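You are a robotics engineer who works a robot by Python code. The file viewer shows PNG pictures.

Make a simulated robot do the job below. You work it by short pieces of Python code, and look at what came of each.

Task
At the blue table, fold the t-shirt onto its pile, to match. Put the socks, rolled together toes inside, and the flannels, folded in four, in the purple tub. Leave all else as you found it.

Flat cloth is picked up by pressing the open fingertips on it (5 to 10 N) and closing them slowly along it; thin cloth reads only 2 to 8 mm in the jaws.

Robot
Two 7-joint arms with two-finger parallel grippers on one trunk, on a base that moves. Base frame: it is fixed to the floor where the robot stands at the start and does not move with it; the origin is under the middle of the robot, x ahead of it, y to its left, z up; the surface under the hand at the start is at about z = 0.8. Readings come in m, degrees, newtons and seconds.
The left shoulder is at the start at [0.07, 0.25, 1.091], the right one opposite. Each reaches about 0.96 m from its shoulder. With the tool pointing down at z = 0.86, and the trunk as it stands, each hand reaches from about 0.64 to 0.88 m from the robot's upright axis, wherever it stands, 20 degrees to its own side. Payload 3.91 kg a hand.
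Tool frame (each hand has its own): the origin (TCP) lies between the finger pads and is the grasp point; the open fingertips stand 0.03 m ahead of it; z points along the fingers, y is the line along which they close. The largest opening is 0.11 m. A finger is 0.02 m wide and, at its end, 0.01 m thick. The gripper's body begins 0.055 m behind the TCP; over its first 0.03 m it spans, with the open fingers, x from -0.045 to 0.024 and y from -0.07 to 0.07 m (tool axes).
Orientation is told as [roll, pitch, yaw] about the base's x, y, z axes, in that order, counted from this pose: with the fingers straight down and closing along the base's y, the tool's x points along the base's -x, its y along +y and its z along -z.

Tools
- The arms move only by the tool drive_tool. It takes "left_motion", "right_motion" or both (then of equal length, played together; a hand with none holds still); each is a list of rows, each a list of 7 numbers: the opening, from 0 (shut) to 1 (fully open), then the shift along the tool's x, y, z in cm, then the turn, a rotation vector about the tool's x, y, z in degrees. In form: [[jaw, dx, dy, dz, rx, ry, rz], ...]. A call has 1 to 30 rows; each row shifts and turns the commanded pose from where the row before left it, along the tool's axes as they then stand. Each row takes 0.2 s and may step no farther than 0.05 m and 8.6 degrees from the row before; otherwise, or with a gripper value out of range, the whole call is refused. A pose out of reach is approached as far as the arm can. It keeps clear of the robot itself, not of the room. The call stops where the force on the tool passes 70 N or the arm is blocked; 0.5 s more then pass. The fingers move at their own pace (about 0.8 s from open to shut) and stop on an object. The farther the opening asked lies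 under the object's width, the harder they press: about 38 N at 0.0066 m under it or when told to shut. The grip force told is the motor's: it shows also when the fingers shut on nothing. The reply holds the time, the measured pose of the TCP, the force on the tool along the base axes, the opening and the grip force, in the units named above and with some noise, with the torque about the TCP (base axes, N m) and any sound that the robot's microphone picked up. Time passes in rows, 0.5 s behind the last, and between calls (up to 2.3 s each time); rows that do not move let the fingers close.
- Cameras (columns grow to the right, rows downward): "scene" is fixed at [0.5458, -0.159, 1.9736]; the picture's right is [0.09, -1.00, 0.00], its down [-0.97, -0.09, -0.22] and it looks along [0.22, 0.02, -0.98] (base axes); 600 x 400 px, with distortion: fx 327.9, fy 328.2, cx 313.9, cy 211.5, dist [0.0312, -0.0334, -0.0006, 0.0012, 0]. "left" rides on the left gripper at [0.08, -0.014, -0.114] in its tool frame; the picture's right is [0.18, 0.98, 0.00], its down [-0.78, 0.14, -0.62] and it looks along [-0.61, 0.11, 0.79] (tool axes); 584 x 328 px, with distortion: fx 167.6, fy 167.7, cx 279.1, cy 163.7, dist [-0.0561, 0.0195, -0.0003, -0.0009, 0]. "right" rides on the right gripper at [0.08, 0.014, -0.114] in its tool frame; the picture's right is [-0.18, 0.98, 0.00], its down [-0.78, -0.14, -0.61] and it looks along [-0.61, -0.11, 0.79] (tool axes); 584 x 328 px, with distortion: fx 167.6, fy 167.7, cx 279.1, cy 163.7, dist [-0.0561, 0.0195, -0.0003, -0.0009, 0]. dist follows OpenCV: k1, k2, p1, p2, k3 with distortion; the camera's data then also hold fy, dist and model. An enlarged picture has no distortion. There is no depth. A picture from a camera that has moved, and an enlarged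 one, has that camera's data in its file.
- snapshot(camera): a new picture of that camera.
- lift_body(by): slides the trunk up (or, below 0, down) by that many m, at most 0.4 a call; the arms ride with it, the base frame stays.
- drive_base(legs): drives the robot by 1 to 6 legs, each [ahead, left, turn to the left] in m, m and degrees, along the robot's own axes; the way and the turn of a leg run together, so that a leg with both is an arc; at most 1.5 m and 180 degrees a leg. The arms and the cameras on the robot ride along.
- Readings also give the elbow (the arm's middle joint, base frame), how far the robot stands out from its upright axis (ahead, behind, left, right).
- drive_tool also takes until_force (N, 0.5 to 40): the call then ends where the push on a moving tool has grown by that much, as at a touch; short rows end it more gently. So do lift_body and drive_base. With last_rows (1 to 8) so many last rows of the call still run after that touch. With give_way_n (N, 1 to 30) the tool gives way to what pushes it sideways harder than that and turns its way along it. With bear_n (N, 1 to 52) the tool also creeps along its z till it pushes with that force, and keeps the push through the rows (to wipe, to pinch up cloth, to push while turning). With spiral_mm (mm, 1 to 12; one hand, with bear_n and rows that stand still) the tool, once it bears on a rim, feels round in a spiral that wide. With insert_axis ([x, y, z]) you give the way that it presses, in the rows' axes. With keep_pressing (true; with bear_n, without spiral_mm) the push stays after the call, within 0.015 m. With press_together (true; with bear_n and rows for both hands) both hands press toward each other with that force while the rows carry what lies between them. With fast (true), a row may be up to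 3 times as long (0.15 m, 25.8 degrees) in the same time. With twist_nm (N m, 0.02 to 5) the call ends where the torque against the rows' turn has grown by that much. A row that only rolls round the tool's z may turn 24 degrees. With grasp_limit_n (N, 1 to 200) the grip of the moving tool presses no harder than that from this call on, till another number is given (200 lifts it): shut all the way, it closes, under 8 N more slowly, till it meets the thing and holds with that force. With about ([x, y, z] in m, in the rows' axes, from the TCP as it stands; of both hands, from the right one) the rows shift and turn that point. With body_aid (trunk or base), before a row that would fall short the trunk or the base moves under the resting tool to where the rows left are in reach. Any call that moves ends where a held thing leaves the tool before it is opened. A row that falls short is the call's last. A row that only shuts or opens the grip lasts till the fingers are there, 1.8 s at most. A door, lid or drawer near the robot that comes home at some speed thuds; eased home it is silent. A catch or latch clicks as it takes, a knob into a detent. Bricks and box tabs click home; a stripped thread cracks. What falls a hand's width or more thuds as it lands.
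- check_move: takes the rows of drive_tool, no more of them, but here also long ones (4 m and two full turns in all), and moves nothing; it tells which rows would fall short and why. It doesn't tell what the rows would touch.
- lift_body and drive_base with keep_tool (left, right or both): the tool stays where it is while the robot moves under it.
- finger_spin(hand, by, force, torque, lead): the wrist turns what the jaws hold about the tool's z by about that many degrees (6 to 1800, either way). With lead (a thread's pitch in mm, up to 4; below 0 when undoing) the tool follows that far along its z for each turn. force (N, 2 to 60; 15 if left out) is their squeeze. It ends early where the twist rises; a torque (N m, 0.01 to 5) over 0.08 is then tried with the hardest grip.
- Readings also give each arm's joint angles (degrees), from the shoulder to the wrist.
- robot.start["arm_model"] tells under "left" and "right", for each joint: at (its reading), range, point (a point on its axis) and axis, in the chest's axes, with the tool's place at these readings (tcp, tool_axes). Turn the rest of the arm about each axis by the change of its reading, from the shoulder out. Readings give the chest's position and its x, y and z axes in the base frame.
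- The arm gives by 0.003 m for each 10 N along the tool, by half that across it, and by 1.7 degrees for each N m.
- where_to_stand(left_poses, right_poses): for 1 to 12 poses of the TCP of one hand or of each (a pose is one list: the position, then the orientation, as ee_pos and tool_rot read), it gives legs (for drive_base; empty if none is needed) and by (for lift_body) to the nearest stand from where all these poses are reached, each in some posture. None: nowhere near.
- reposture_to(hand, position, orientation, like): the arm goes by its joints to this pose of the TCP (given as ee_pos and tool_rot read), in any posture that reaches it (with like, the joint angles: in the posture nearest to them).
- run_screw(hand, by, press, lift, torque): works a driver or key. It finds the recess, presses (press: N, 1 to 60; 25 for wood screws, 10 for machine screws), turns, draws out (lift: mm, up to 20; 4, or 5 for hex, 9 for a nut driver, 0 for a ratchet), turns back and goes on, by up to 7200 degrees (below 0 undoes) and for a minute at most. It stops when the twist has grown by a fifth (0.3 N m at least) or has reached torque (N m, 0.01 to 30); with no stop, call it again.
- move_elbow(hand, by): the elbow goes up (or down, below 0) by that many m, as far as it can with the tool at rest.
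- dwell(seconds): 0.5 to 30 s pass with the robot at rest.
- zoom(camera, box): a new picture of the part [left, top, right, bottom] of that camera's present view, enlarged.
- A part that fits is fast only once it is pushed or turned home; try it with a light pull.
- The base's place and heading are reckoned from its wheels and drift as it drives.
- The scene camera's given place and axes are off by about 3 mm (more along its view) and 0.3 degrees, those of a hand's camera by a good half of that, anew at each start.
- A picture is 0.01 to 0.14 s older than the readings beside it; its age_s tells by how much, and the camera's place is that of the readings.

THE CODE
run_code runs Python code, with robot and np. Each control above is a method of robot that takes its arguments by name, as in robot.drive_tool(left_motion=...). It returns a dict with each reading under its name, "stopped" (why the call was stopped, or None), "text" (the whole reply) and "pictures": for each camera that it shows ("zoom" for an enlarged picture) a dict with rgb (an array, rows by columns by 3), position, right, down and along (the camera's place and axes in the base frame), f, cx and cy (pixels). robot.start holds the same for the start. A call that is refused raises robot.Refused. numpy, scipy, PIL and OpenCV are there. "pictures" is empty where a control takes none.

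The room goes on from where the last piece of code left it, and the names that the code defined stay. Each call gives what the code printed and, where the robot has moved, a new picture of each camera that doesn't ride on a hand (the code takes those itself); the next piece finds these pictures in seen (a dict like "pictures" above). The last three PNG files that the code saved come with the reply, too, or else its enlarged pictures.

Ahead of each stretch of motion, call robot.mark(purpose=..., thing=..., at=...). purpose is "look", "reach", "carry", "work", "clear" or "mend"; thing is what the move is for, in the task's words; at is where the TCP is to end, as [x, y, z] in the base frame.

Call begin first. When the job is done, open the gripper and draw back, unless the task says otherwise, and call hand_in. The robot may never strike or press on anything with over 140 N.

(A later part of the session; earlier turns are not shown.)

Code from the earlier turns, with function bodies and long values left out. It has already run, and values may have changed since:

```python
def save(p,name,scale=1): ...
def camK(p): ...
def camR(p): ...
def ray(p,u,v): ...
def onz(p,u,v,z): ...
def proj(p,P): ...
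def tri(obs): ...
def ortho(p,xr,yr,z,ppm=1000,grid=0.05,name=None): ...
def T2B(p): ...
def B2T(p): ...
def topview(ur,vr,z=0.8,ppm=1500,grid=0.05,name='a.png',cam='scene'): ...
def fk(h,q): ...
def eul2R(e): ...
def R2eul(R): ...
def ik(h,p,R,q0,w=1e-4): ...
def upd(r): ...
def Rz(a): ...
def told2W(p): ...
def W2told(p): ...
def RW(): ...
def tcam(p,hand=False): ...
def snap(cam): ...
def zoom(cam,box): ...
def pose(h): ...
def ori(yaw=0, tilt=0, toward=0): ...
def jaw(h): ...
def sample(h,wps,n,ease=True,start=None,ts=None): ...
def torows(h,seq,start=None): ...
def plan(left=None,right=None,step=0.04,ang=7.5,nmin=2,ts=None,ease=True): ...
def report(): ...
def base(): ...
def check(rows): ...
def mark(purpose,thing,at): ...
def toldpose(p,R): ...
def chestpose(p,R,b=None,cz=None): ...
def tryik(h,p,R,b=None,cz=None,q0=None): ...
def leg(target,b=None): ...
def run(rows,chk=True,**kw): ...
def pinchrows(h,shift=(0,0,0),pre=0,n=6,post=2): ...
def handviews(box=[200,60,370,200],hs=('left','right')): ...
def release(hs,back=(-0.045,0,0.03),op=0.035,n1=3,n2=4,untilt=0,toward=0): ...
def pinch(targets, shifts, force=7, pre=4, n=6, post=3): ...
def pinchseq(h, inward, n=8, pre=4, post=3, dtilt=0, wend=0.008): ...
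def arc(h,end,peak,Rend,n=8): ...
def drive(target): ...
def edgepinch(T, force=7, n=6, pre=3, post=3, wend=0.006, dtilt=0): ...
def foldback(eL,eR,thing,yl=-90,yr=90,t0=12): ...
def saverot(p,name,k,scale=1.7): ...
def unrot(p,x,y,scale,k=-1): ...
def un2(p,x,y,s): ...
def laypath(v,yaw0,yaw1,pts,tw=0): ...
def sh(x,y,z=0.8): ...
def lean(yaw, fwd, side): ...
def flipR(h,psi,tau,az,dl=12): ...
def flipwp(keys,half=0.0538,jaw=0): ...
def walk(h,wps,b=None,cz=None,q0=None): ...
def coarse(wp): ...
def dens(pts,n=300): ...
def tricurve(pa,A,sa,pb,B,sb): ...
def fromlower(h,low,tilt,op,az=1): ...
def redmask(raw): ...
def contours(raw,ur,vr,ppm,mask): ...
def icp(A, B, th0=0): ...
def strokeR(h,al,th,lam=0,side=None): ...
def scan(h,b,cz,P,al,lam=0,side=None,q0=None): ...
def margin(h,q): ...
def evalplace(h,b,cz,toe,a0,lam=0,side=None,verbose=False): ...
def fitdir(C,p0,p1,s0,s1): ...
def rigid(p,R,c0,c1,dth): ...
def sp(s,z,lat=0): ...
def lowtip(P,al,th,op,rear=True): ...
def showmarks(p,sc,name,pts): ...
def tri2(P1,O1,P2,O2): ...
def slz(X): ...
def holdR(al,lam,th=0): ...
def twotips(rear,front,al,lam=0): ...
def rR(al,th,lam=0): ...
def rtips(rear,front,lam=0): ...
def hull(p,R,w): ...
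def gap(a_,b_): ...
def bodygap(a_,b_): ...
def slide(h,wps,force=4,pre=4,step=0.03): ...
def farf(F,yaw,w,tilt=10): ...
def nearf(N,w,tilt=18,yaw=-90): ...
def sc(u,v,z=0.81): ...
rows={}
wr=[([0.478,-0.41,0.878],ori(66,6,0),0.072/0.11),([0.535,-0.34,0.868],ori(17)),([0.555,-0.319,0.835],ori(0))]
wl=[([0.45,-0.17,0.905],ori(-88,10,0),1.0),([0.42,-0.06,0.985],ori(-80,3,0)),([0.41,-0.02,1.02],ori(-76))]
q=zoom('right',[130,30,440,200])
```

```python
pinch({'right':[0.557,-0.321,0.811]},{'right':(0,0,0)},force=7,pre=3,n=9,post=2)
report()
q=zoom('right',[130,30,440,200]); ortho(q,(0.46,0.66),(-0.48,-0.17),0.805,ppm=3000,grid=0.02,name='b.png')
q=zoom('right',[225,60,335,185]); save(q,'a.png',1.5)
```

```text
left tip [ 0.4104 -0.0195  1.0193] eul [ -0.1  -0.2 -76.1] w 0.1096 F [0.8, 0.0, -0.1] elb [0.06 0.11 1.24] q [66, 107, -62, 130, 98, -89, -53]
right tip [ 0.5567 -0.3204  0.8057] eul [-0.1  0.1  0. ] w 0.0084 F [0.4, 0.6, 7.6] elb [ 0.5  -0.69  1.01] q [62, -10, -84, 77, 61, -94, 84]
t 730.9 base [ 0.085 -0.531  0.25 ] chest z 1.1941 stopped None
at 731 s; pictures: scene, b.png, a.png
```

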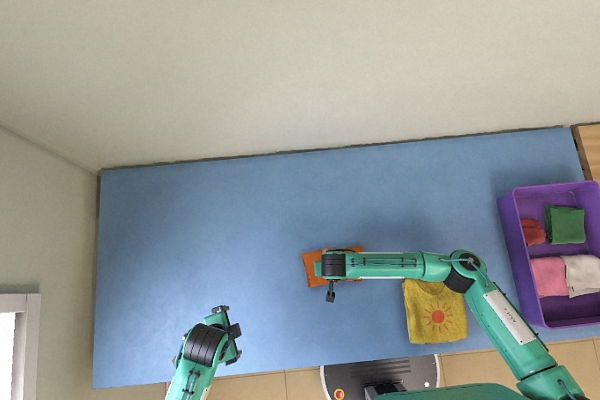

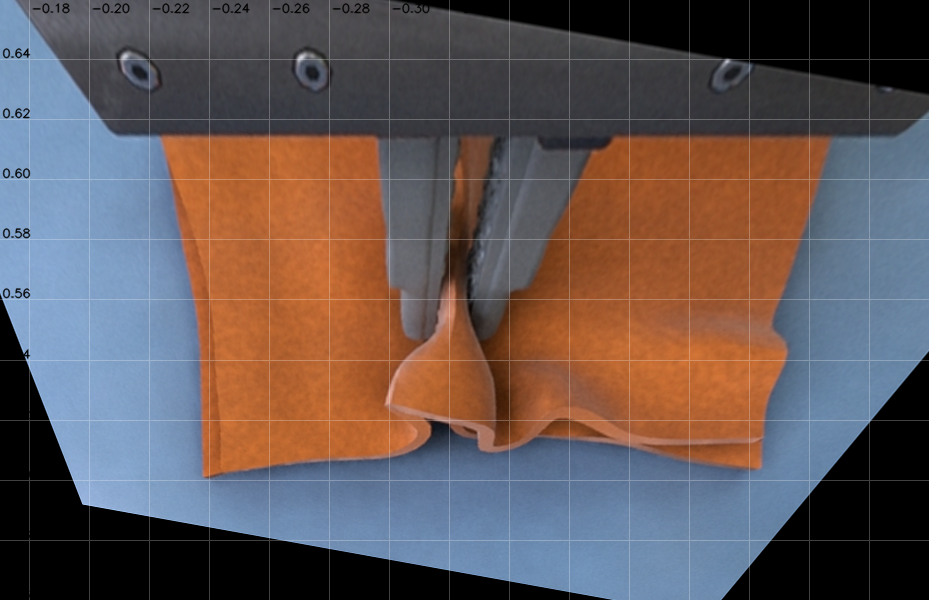

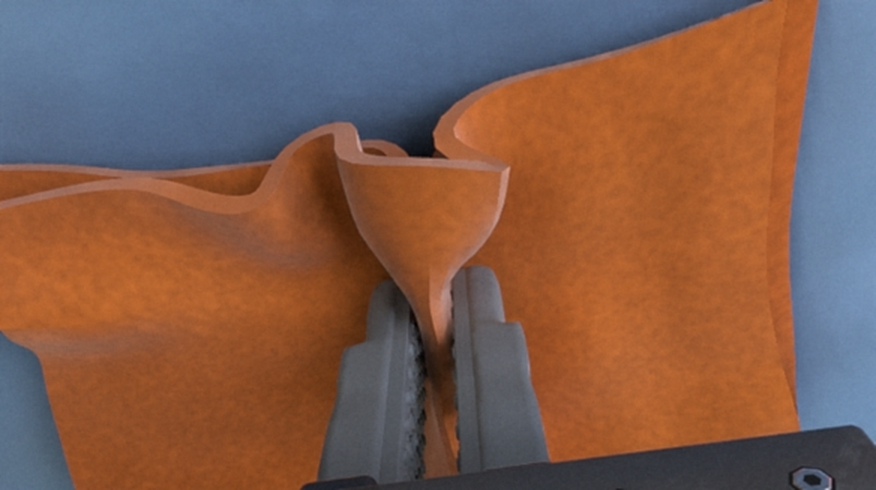

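```python
wr=[([0.558,-0.323,0.90],ori(0)),([0.563,-0.38,1.0],ori(-5)),([0.59,-0.58,1.055],ori(-30)),([0.66,-0.93,1.07],ori(-75,8,0)),([0.69,-1.13,1.055],ori(-90,20,0)),([0.695,-1.158,0.975],ori(-90,30,0))]
walk('right',wr+[([0.695,-1.158,0.935],ori(-90,32,0)),([0.59,-1.158,0.85],ori(-90,40,0))])
mark('carry','orange flannel',(0.59,-1.158,0.85))
run(plan(right=wr,step=0.042))
report()
q0=snap('right'); save(q0,'a.png',2)
qS,_=topview((0.45,0.82),(-1.32,-1.0),z=0.81,ppm=2400,name='c.png')
```

```text
right [ 0.558 -0.323  0.9  ] err 0.0 q [68, -11, -78, 81, 66, -101, 87] el [ 0.52 -0.69  1.06] wr [ 0.55 -0.32  1.12] camz 1.044
right [ 0.563 -0.38   1.   ] err 0.0 q [74, -5, -70, 90, 74, -111, 94] el [ 0.54 -0.73  1.09] wr [ 0.56 -0.38  1.22] camz 1.144
right [ 0.59  -0.58   1.055] err 0.0 q [79, 23, -65, 108, 87, -113, 113] el [ 0.52 -0.92  1.13] wr [ 0.59 -0.58  1.28] camz 1.199
right [ 0.66 -0.93  1.07] err 0.0 q [75, 64, -56, 104, 83, -105, 112] el [ 0.34 -1.13  1.16] wr [ 0.63 -0.93  1.29] camz 1.21
right [ 0.69  -1.13   1.055] err 0.0 q [69, 78, -55, 88, 82, -85, 99] el [ 0.25 -1.17  1.17] wr [ 0.61 -1.13  1.26] camz 1.19
right [ 0.695 -1.158  0.975] err 0.0 q [59, 84, -61, 90, 84, -59, 97] el [ 0.21 -1.18  1.17] wr [ 0.58 -1.16  1.17] camz 1.1
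right [ 0.695 -1.158  0.935] err 0.0 q [56, 84, -63, 90, 83, -51, 98] el [ 0.21 -1.18  1.17] wr [ 0.57 -1.16  1.12] camz 1.057
right [ 0.59  -1.158  0.85 ] err 0.0 q [47, 97, -80, 103, 72, -18, 111] el [ 0.13 -1.18  1.22] wr [ 0.44 -1.16  1.02] camz 0.96
left tip [ 0.4105 -0.0209  1.0198] eul [ -0.1  -0.1 -76.2] w 0.1096 F [0.7, 0.3, 0.1] elb [0.06 0.11 1.25] q [66, 107, -62, 129, 98, -89, -53]
right tip [ 0.6949 -1.16    0.9731] eul [ 29.6  -0.3 -90. ] w 0.0075 F [-0.7, 0.8, -0.4] elb [ 0.21 -1.17  1.18] q [73, 85, -75, 90, 85, -58, 97]
t 740.0 base [ 0.085 -0.531  0.25 ] chest z 1.1947 stopped None
at 741 s; pictures: scene, a.png, c.png
```

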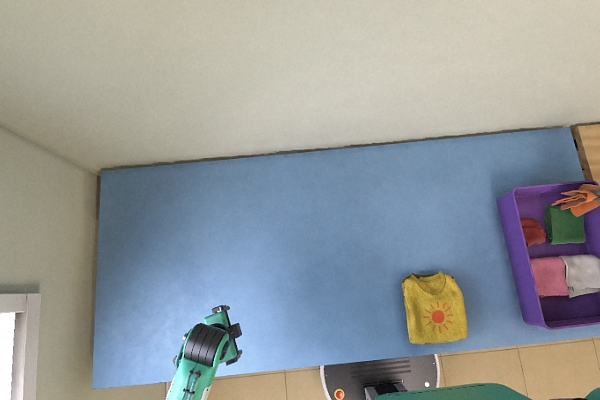

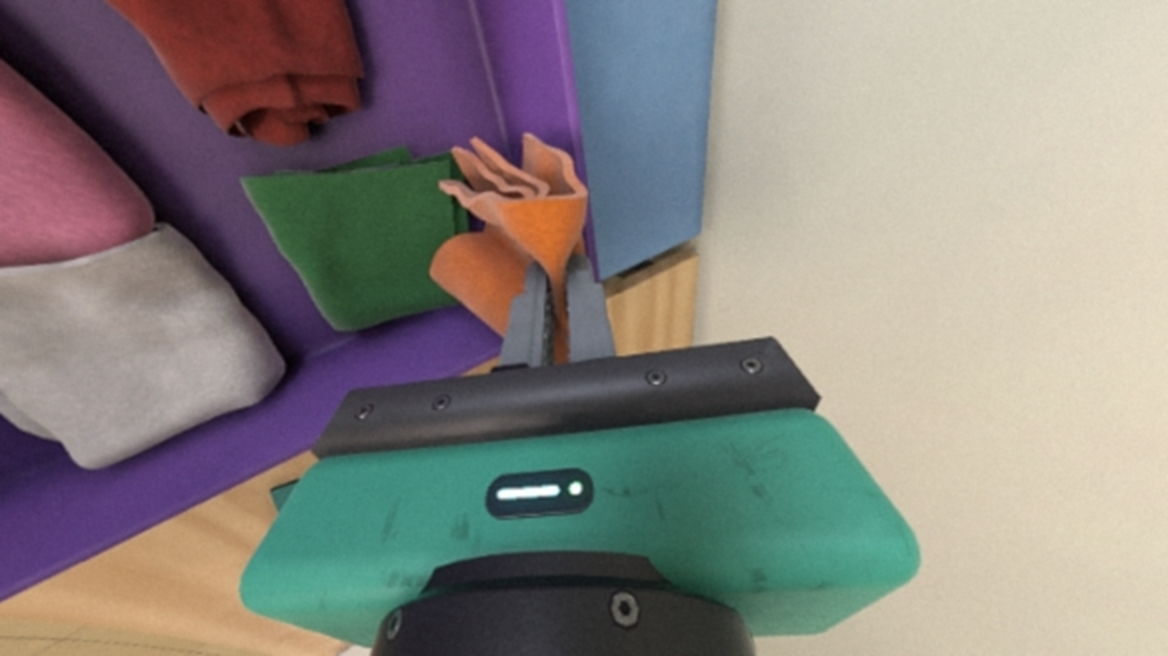

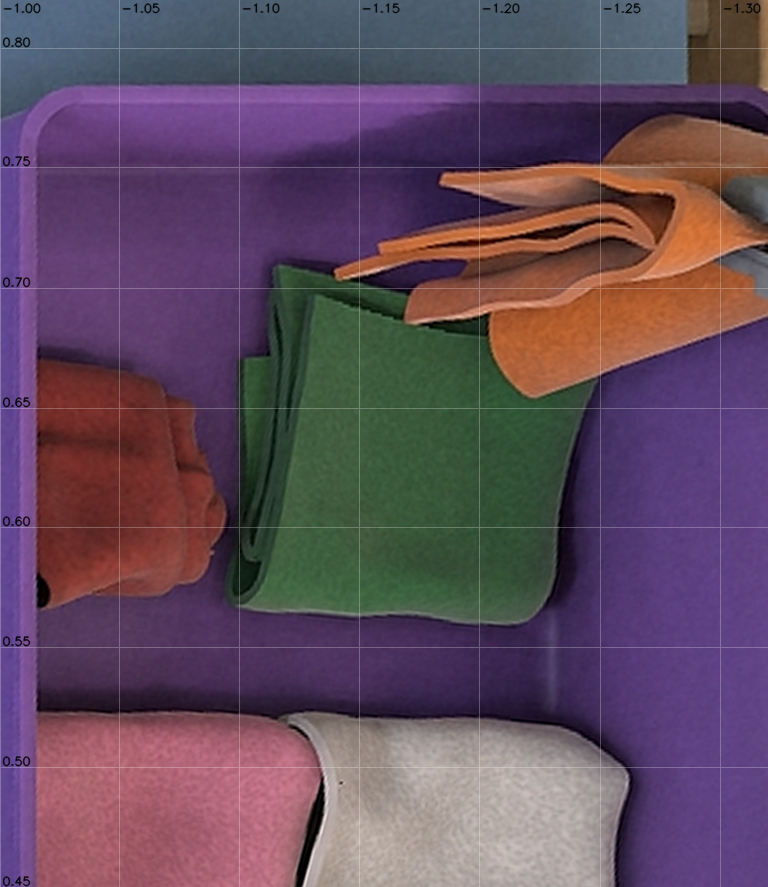

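```python
for lab,px,s in [('A',(440,186),(0.686,-1.169)),('B',(454,149),(0.705,-1.140)),('C',(474,138),(0.717,-1.158)),('D',(527,134),(0.745,-1.184)),('flute',(431,270),(0.655,-1.222)),
                 ('green top corner',(441,167),(0.697,-1.131)),('green fold left',(243,179),(0.567,-1.098))]:
    X,e=tri([(q0,px[0]/2,px[1]/2),sc(*s)]); print(lab,X.round(4),np.round(e,4))
print('far rim',onz(*sc(0.777,-1.15),0.91))
save(zoom('right',[190,50,330,190]),'a.png',2)
```

```text
A [ 0.6762 -1.1264  0.8641] [0.0014 0.0014]
B [ 0.6966 -1.1099  0.8491] [0.0017 0.0017]
C [ 0.7031 -1.1038  0.8794] [0.0013 0.0013]
D [ 0.7246 -1.1059  0.9078] [0.0004 0.0004]
flute [ 0.6479 -1.1779  0.8633] [0.0003 0.0003]
green top corner [ 0.6914 -1.1223  0.8207] [0.0038 0.0038]
green fold left [ 0.5671 -1.0967  0.8115] [0.0003 0.0003]
far rim [ 0.75375519 -1.07328825  0.91      ]
at 741 s; pictures: a.png
```

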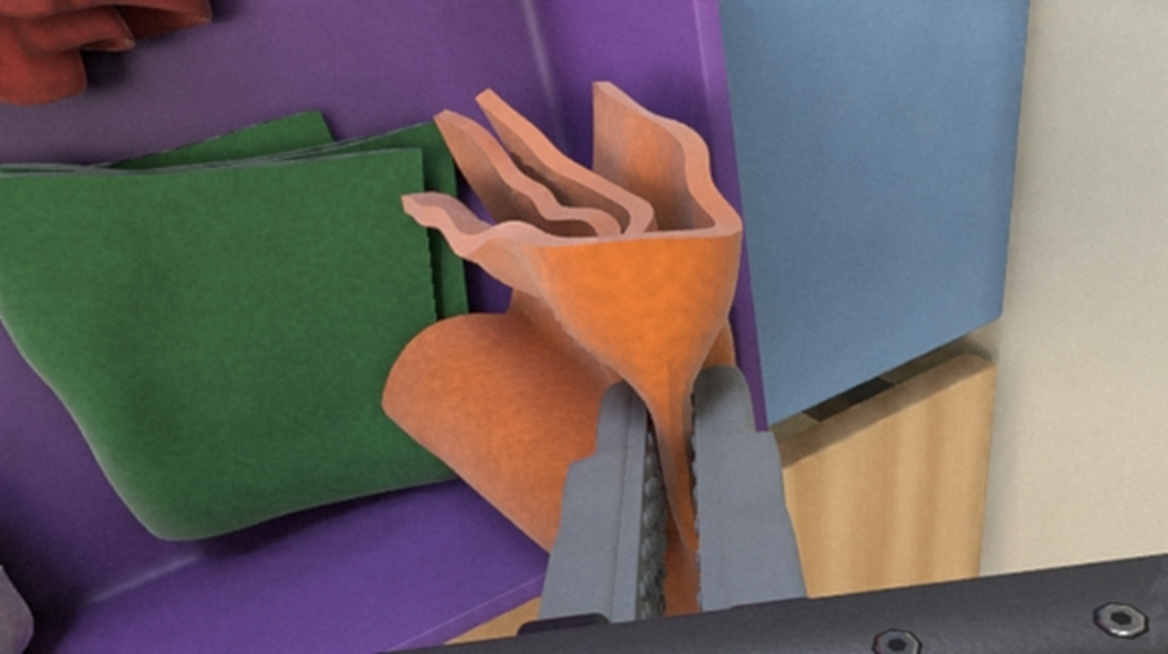

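```python
wr=[([0.722,-1.158,0.947],ori(-90,39,0)),([0.712,-1.158,0.925],ori(-90,41,0)),([0.655,-1.158,0.903],ori(-90,41,0))]
walk('right',wr+[([0.615,-1.158,0.885],ori(-90,40,0)),([0.585,-1.158,0.852],ori(-90,38,0))])
run(plan(right=wr,step=0.018))
report()
q0=zoom('right',[170,40,350,200]); save(q0,'a.png',2)
qS,_=topview((0.45,0.82),(-1.32,-1.0),z=0.81,ppm=2400,name='c.png')
```

```text
right [ 0.722 -1.158  0.947] err 0.0 q [68, 84, -78, 89, 82, -42, 99] el [ 0.21 -1.18  1.18] wr [ 0.58 -1.16  1.12] camz 1.059
right [ 0.712 -1.158  0.925] err 0.0 q [66, 85, -80, 91, 81, -36, 100] el [ 0.2  -1.18  1.18] wr [ 0.56 -1.16  1.09] camz 1.034
right [ 0.655 -1.158  0.903] err 0.0 q [63, 92, -83, 99, 79, -30, 103] el [ 0.16 -1.18  1.2 ] wr [ 0.51 -1.16  1.07] camz 1.012
right [ 0.615 -1.158  0.885] err 0.0 q [61, 96, -86, 103, 77, -26, 105] el [ 0.13 -1.18  1.21] wr [ 0.47 -1.16  1.05] camz 0.995
right [ 0.585 -1.158  0.852] err 0.0 q [59, 98, -89, 104, 75, -22, 107] el [ 0.13 -1.18  1.21] wr [ 0.45 -1.16  1.03] camz 0.965
left tip [ 0.4105 -0.021   1.0198] eul [ -0.1  -0.1 -76.2] w 0.1096 F [0.5, 0.2, -0.1] elb [0.06 0.11 1.24] q [66, 107, -62, 129, 98, -89, -53]
right tip [ 0.6572 -1.1563  0.9035] eul [ 41.2   0.  -89.7] w 0.0075 F [-0.7, 0.8, -0.2] elb [ 0.16 -1.18  1.2 ] q [60, 93, -80, 99, 79, -29, 103]
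t 743.7 base [ 0.085 -0.531  0.25 ] chest z 1.1947 stopped None
at 744 s; pictures: scene, a.png, c.png
```

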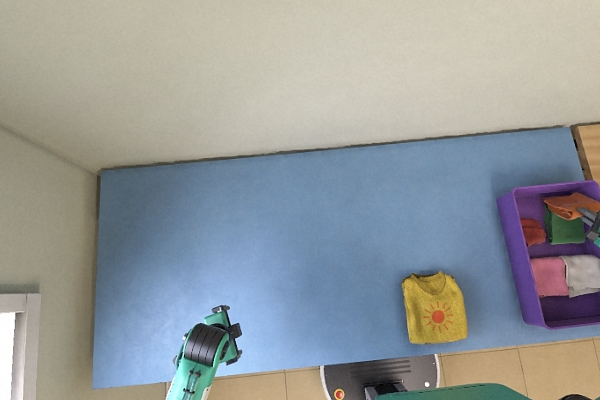

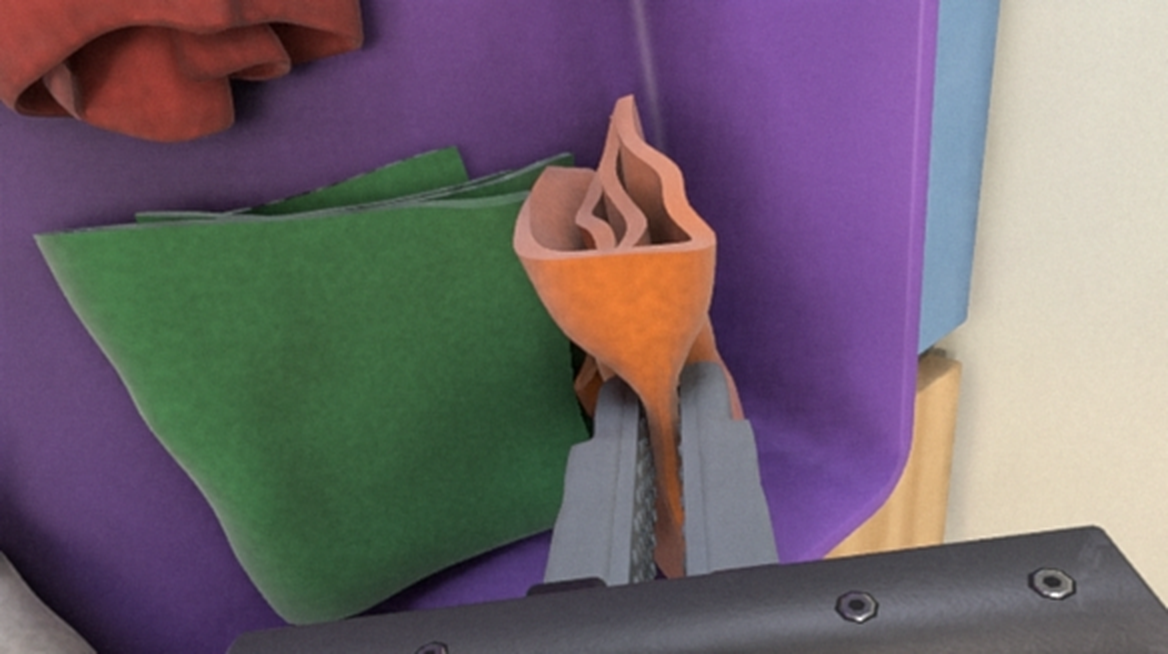

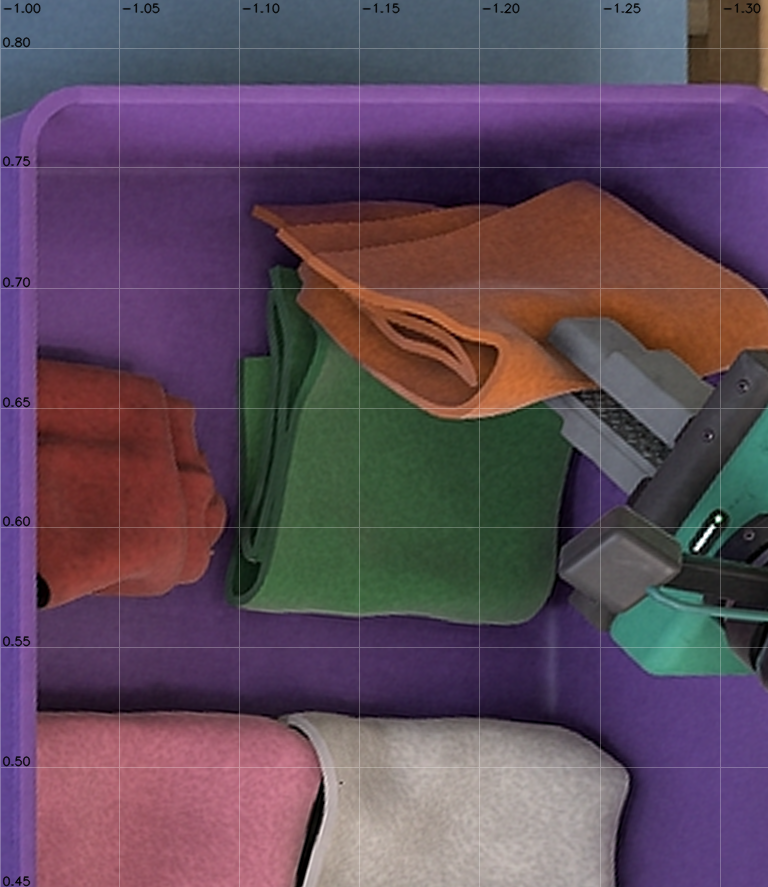

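```python
run(plan(right=[([0.617,-1.158,0.882],ori(-90,40,0)),([0.59,-1.158,0.849],ori(-90,39,0))],step=0.016))
report()
q0=zoom('right',[170,40,370,200]); save(q0,'a.png',2)
qS,_=topview((0.45,0.82),(-1.32,-1.0),z=0.81,ppm=2400,name='c.png')
```

```text
left tip [ 0.4104 -0.021   1.0198] eul [ -0.1  -0.1 -76.2] w 0.1096 F [0.6, 0.2, 0.1] elb [0.06 0.11 1.25] q [65, 107, -62, 129, 98, -89, -53]
right tip [ 0.5895 -1.1569  0.8492] eul [ 39.3   0.3 -90.1] w 0.0075 F [-0.7, 0.8, -0.3] elb [ 0.13 -1.18  1.21] q [61, 98, -92, 104, 73, -21, 108]
t 745.8 base [ 0.085 -0.531  0.25 ] chest z 1.1937 stopped None
at 746 s; pictures: scene, a.png, c.png
```

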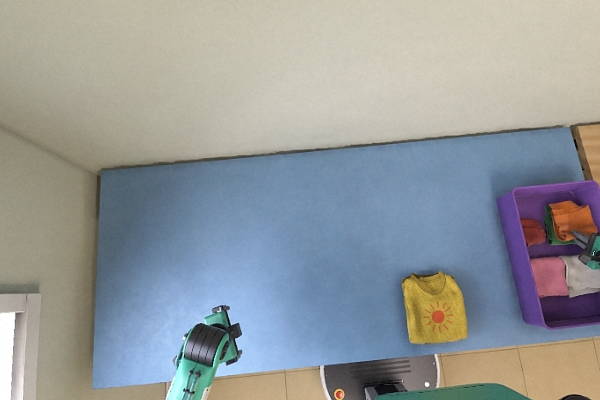

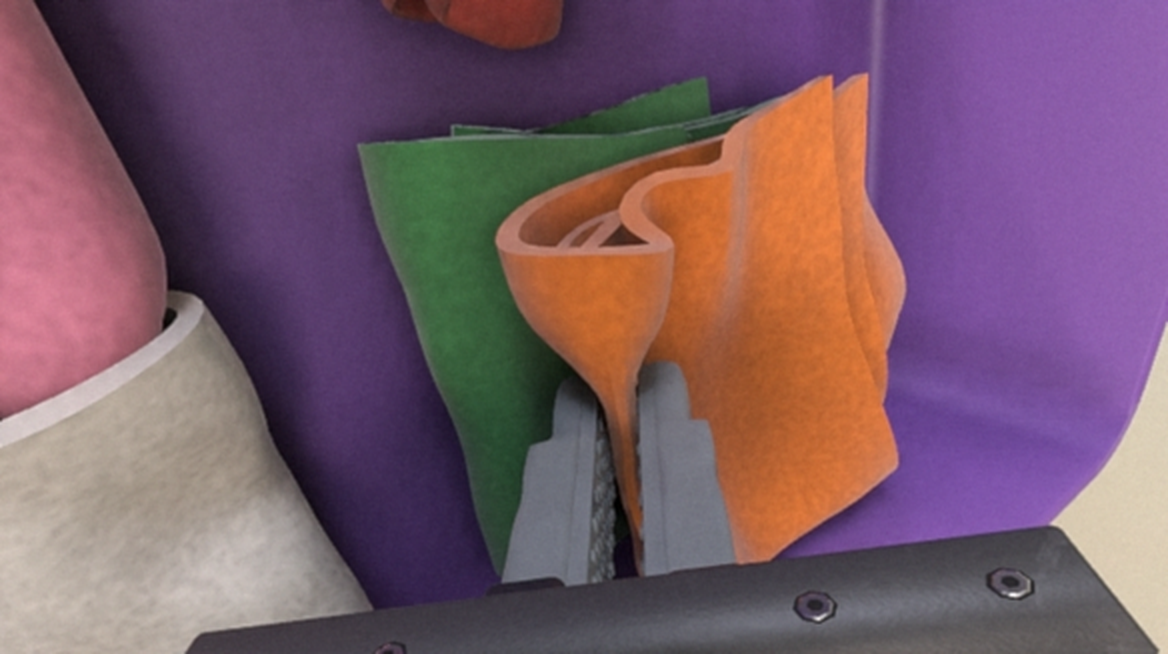

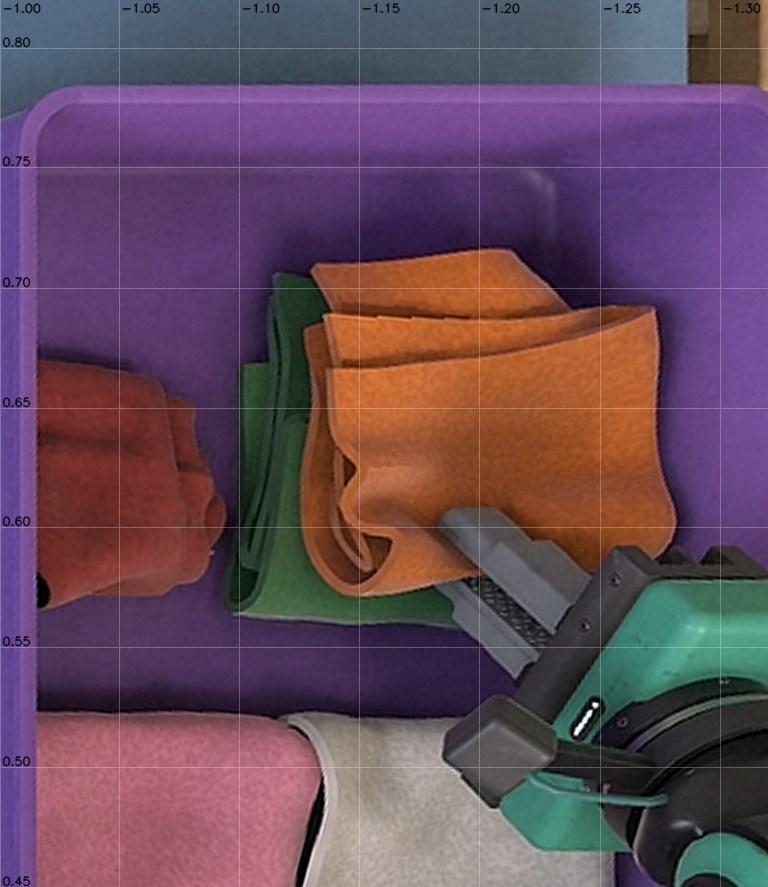

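```python
mark('clear','orange flannel',(0.56,-1.158,0.91))
release(['right'],back=(-0.03,0,0.055),op=0.04,untilt=20,toward=0)
report()
q0=zoom('right',[200,40,400,200]); save(q0,'a.png',2)
qS,_=topview((0.52,0.78),(-1.32,-1.06),z=0.83,ppm=3400,grid=0.02,name='c.png')
```

```text
left tip [ 0.4106 -0.021   1.0198] eul [ -0.1  -0.1 -76.2] w 0.1096 F [0.7, 0.1, -0.1] elb [0.06 0.11 1.25] q [65, 107, -62, 129, 98, -89, -53]
right tip [ 0.5601 -1.1568  0.9103] eul [ 19.1   0.2 -90.3] w 0.0397 F [-0.3, 0.7, -0.3] elb [ 0.13 -1.18  1.21] q [65, 98, -80, 104, 88, -56, 98]
t 748.3 base [ 0.085 -0.531  0.25 ] chest z 1.1937 stopped None
at 748 s; pictures: scene, a.png, c.png
```

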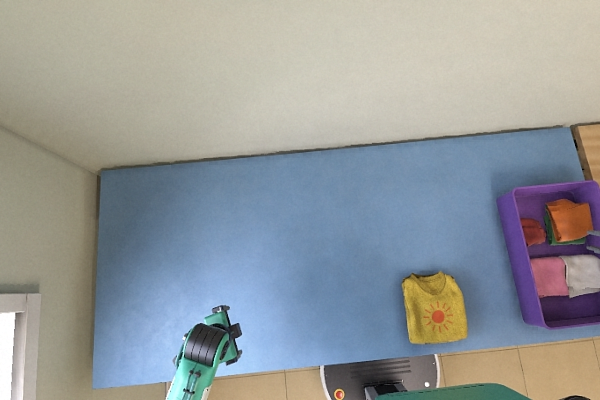

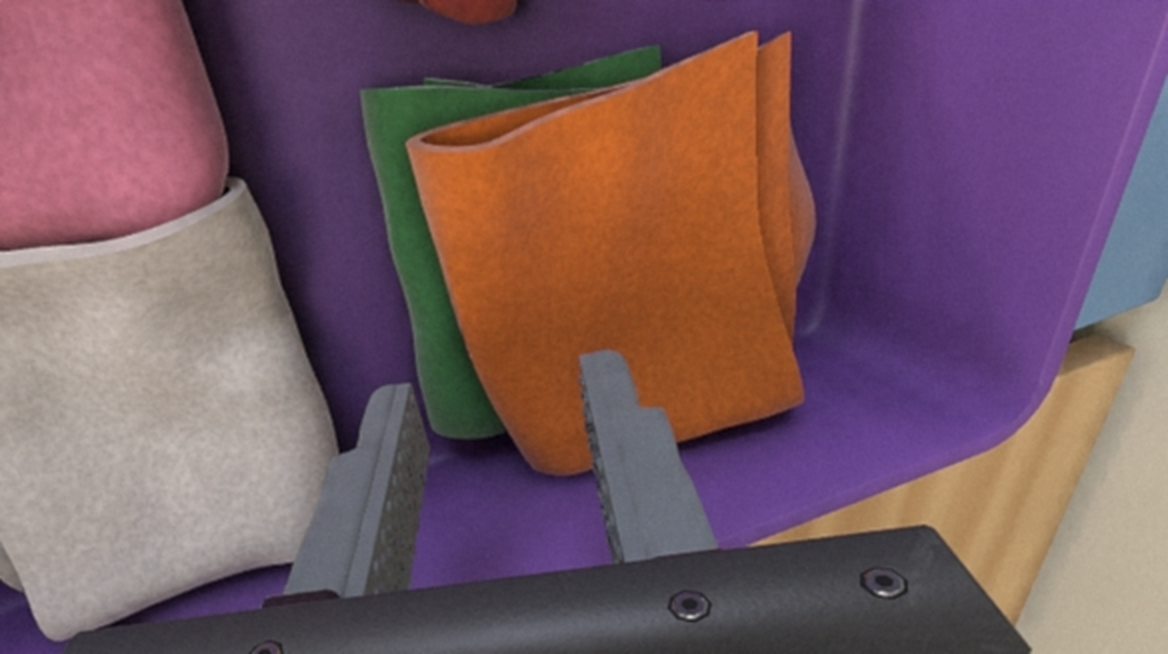

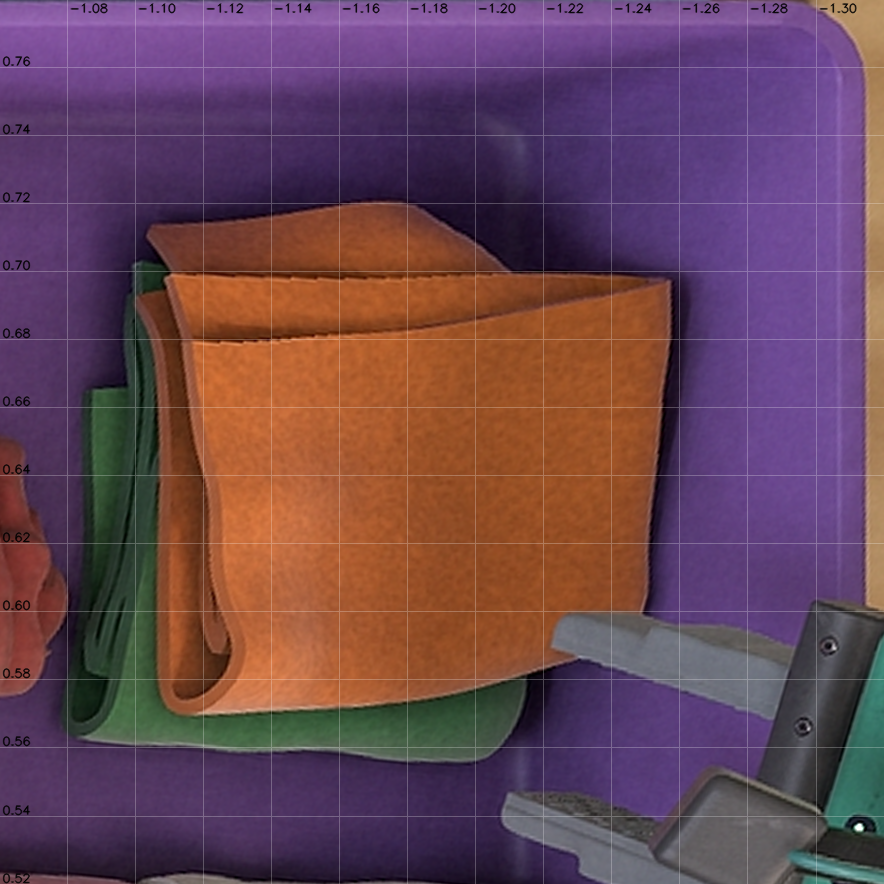

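```python
qZ=zoom('scene',[548,192,598,226]); save(qZ,'a.png',2)
qR=zoom('right',[310,35,380,150]); save(qR,'b.png',2)
```

```text
at 748 s; pictures: a.png, b.png
```

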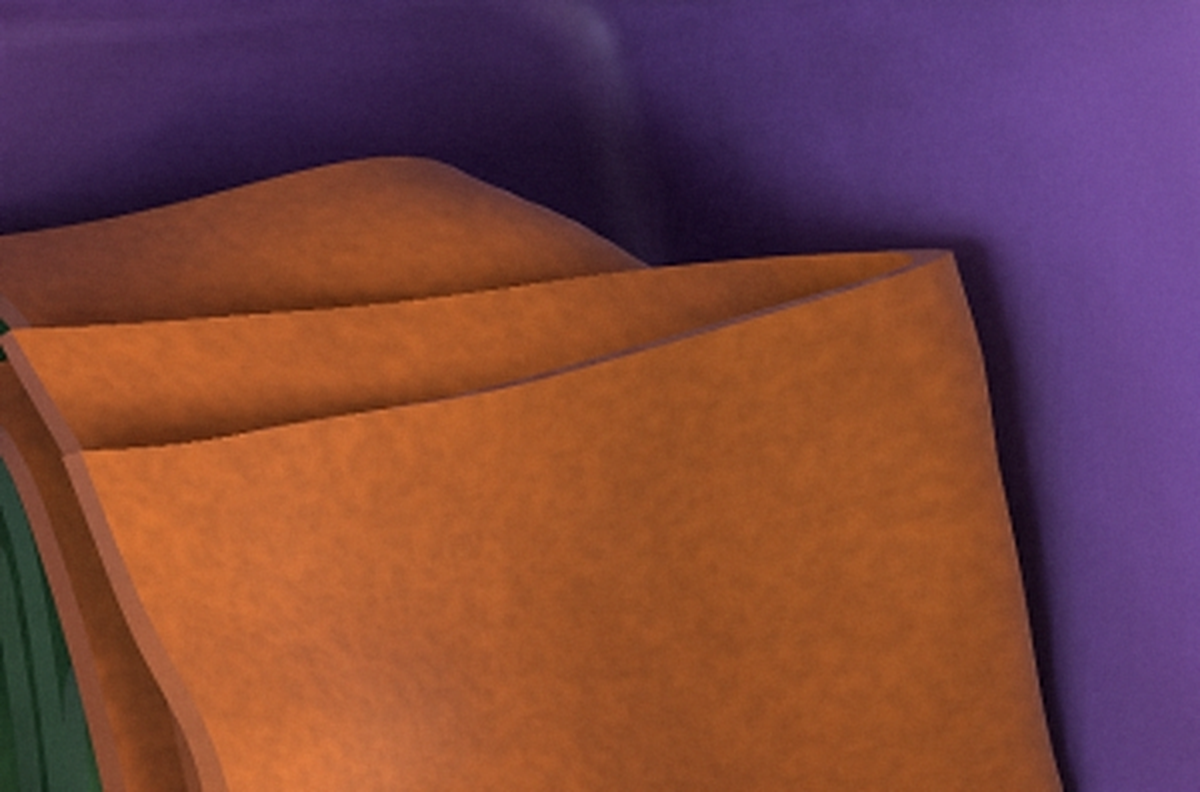

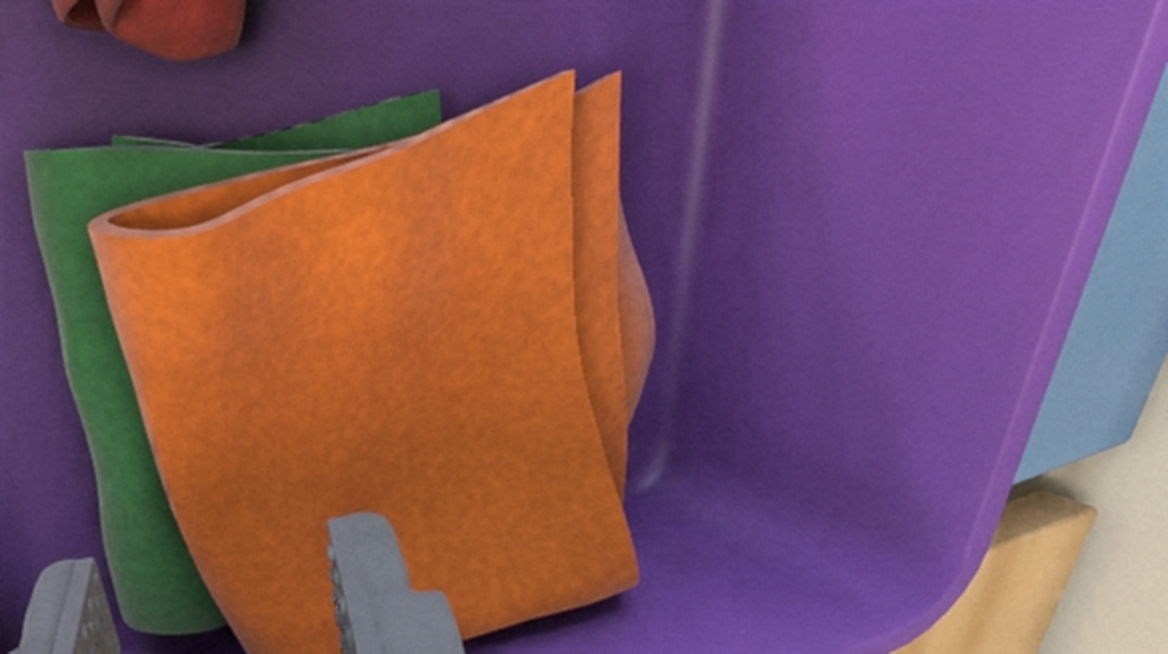

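```python
report()
qZ=zoom('scene',[548,192,598,226]); qR=zoom('right',[310,35,380,150])
A=[(150,208),(260,178),(340,160),(400,156),(440,163),(500,190),(580,225),(650,266)]
B=[(620,200),(634,245),(648,285),(655,325),(652,360),(641,395),(628,425)]
tricurve(qZ,A,2,qR,B,2)
for lab,a,b in [('top outer',(80,450),(574,70)),('top inner',(15,328),(620,71)),('top fold corner',(952,251),(638,582))]:
    X,e=tri([(qZ,a[0]/2,a[1]/2),(qR,b[0]/2,b[1]/2)]); print(lab,X.round(4),np.round(e,4))
print(qR['position'])
```

```text
left tip [ 0.4106 -0.021   1.0198] eul [ -0.1  -0.1 -76.2] w 0.1096 F [0.7, 0.1, -0.1] elb [0.06 0.11 1.25] q [65, 107, -62, 129, 98, -89, -53]
right tip [ 0.5601 -1.1568  0.9103] eul [ 19.1   0.2 -90.3] w 0.0397 F [-0.3, 0.7, -0.3] elb [ 0.13 -1.18  1.21] q [65, 98, -80, 104, 88, -56, 98]
t 748.3 base [ 0.085 -0.531  0.25 ] chest z 1.1937 stopped None
[ 0.718  -1.1454  0.819 ] miss 0.0001 i 48
[ 0.7199 -1.1585  0.8256] miss 0.0 i 119
[ 0.721  -1.1694  0.8282] miss 0.0 i 173
[ 0.7207 -1.1786  0.8284] miss 0.0 i 216
[ 0.719  -1.1843  0.8285] miss 0.0 i 245
[ 0.7132 -1.1895  0.832 ] miss 0.0 i 281
[ 0.7045 -1.1902  0.8441] miss 0.0036 i 299
[ 0.6946 -1.1859  0.8599] miss 0.0074 i 299
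top outer [ 0.6761 -1.1012  0.8493] [0.0011 0.0011]
top inner [ 0.6975 -1.1052  0.8371] [0.0012 0.0012]
top fold corner [ 0.691  -1.223   0.8675] [0.0013 0.0013]
[ 0.52762577 -1.07788357  1.0503    ]
at 748 s; pictures: 1267_zoom.png, 1268_zoom.png
```

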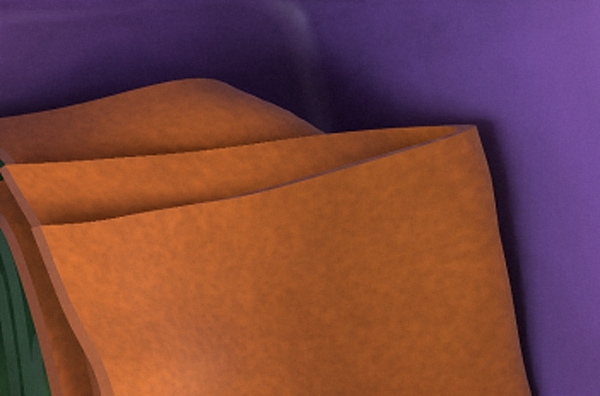

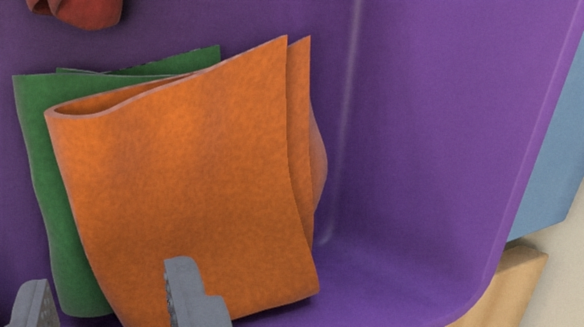

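```python
wr=[([0.64,-1.16,0.922],ori(-118,8,0)),([0.715,-1.175,0.905],ori(-148,6,180))]
walk('right',wr)
H=hull(np.array(wr[-1][0]),wr[-1][1],0.04); m=H[:,2]<0.925; print(H[m].min(0).round(3),H[m].max(0).round(3))
mark('look','orange flannel',wr[-1][0])
run(plan(right=wr,step=0.03,ang=8))
report()
q0=snap('right'); save(q0,'a.png',2)
x=proj(q0,np.array([[0.70,-1.18,0.82]]))[0]; print(x,q0['position'])
qR=zoom('right',[max(0,x[0]-60),max(0,x[1]-45),x[0]+60,x[1]+45]); save(qR,'b.png',2)
```

```text
right [ 0.64  -1.16   0.922] err 0.0 q [72, 81, -77, 85, 87, -77, 123] el [ 0.24 -1.17  1.17] wr [ 0.61 -1.16  1.14] camz 1.07
right [ 0.715 -1.175  0.905] err 0.0 q [78, 60, -80, 53, 85, -92, 142] el [ 0.37 -1.11  1.15] wr [ 0.73 -1.17  1.12] camz 1.041
[ 0.691 -1.213  0.902] [ 0.746 -1.144  0.925]
left tip [ 0.4105 -0.0208  1.0197] eul [ -0.1  -0.1 -76.2] w 0.1096 F [0.4, 0.1, -0.1] elb [0.06 0.11 1.25] q [65, 108, -62, 129, 98, -88, -53]
right tip [ 0.7151 -1.1753  0.9056] eul [  -3.4   -5.2 -148.1] w 0.0397 F [-0.2, 0.4, -0.2] elb [ 0.37 -1.11  1.15] q [76, 60, -76, 54, 83, -93, 142]
t 750.8 base [ 0.085 -0.531  0.25 ] chest z 1.1942 stopped None
[280.53826312 113.27013268] [ 0.80622784 -1.14604588  1.0396    ]
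at 751 s; pictures: scene, a.png, b.png
```

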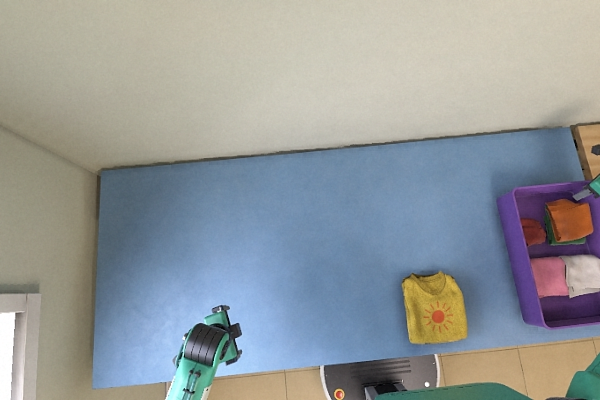

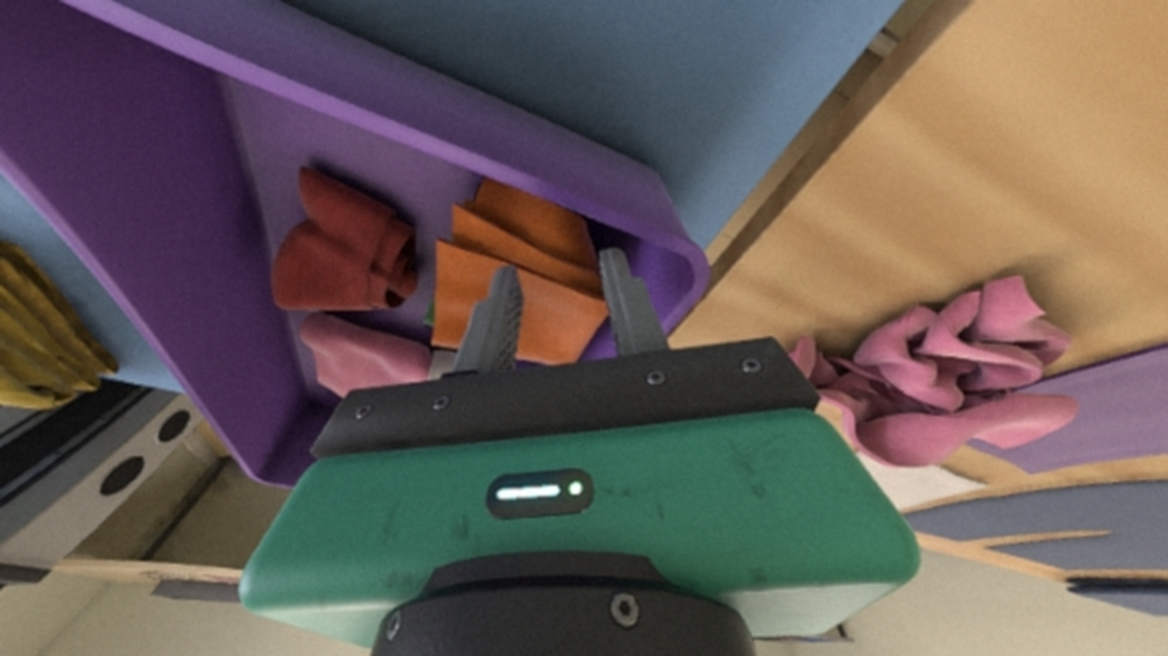

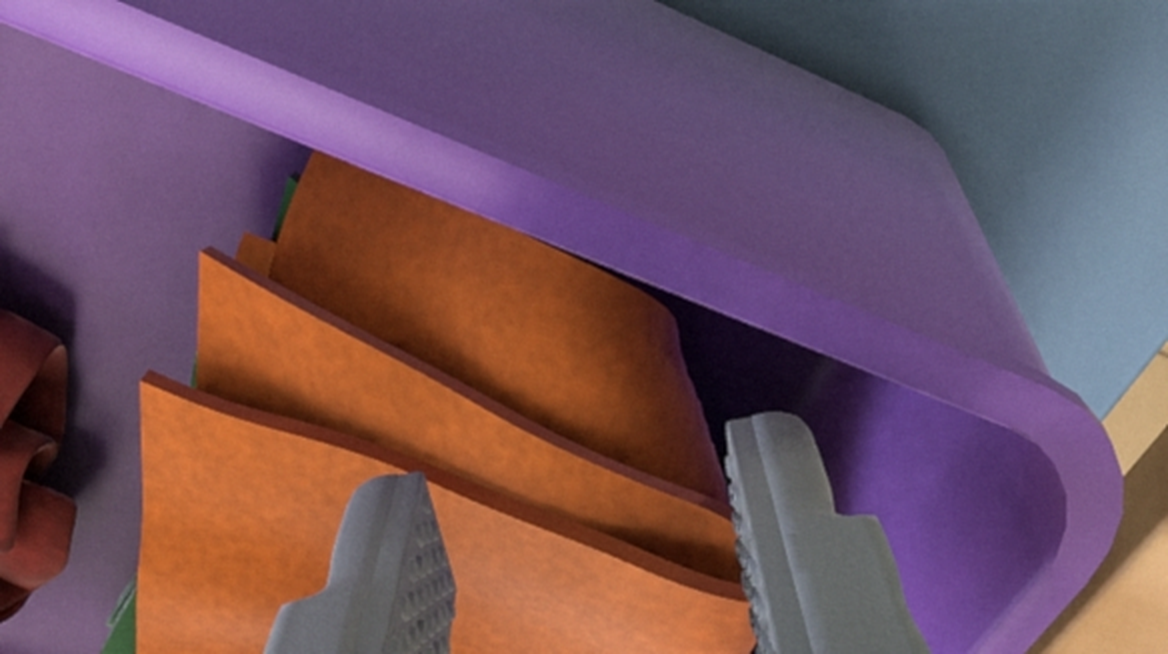

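```python
for x in [(560,248),(620,280),(660,300),(678,322),(690,380),(708,430),(725,485)]:
    print(x,onz(qR,x[0]/2,x[1]/2,0.828).round(4),onz(qR,x[0]/2,x[1]/2,0.818).round(4))
qZ=zoom('scene',[548,192,598,226])
A=[(260,178),(340,160),(400,156),(440,163),(500,190),(580,225),(650,266)]
B=[(540,238),(620,280),(660,300),(678,322),(690,380),(708,430),(725,485)]
tricurve(qZ,A,2,qR,B,2)
print('top inner edge'); tricurve(qZ,[(15,328),(300,312),(500,288),(650,268),(800,255)],2,qR,[(205,250),(400,352),(560,440),(725,505)],2)
ortho(qR,(0.64,0.78),(-1.27,-1.08),0.822,ppm=5000,grid=0.02,name='a.png')
ortho(qR,(0.64,0.80),(-1.27,-1.08),0.91,ppm=5000,grid=0.02,name='b.png')
q=zoom('scene',[540,172,600,215]); ortho(q,(0.64,0.80),(-1.27,-1.08),0.91,ppm=5000,grid=0.02,name='c.png');
```

```text
(560, 248) [ 0.7177 -1.168   0.828 ] [ 0.7136 -1.1691  0.818 ]
(620, 280) [ 0.7163 -1.1804  0.828 ] [ 0.7121 -1.182   0.818 ]
(660, 300) [ 0.7156 -1.1888  0.828 ] [ 0.7113 -1.1908  0.818 ]
(678, 322) [ 0.7129 -1.1937  0.828 ] [ 0.7085 -1.196   0.818 ]
(690, 380) [ 0.7028 -1.2009  0.828 ] [ 0.6979 -1.2035  0.818 ]
(708, 430) [ 0.6941 -1.209   0.828 ] [ 0.6888 -1.2119  0.818 ]
(725, 485) [ 0.6836 -1.2179  0.828 ] [ 0.6778 -1.2213  0.818 ]
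[ 0.7205 -1.161   0.8223] miss 0.0055 i 0
[ 0.72   -1.1654  0.8332] miss 0.0 i 9
[ 0.7196 -1.1738  0.8343] miss 0.0 i 53
[ 0.7182 -1.1809  0.8327] miss 0.0 i 87
[ 0.7139 -1.1923  0.8286] miss 0.0 i 140
[ 0.7064 -1.1989  0.8337] miss 0.0001 i 196
[ 0.6987 -1.2062  0.8356] miss 0.0 i 244
top inner edge
[ 0.6986 -1.1078  0.8351] miss 0.0023 i 0
[ 0.6955 -1.1453  0.8432] miss 0.0001 i 110
[ 0.695  -1.1705  0.8504] miss 0.0001 i 185
[ 0.6953 -1.1908  0.8539] miss 0.0001 i 244
[ 0.6947 -1.2118  0.8562] miss 0.0017 i 299
at 751 s; pictures: a.png, b.png, c.png
```

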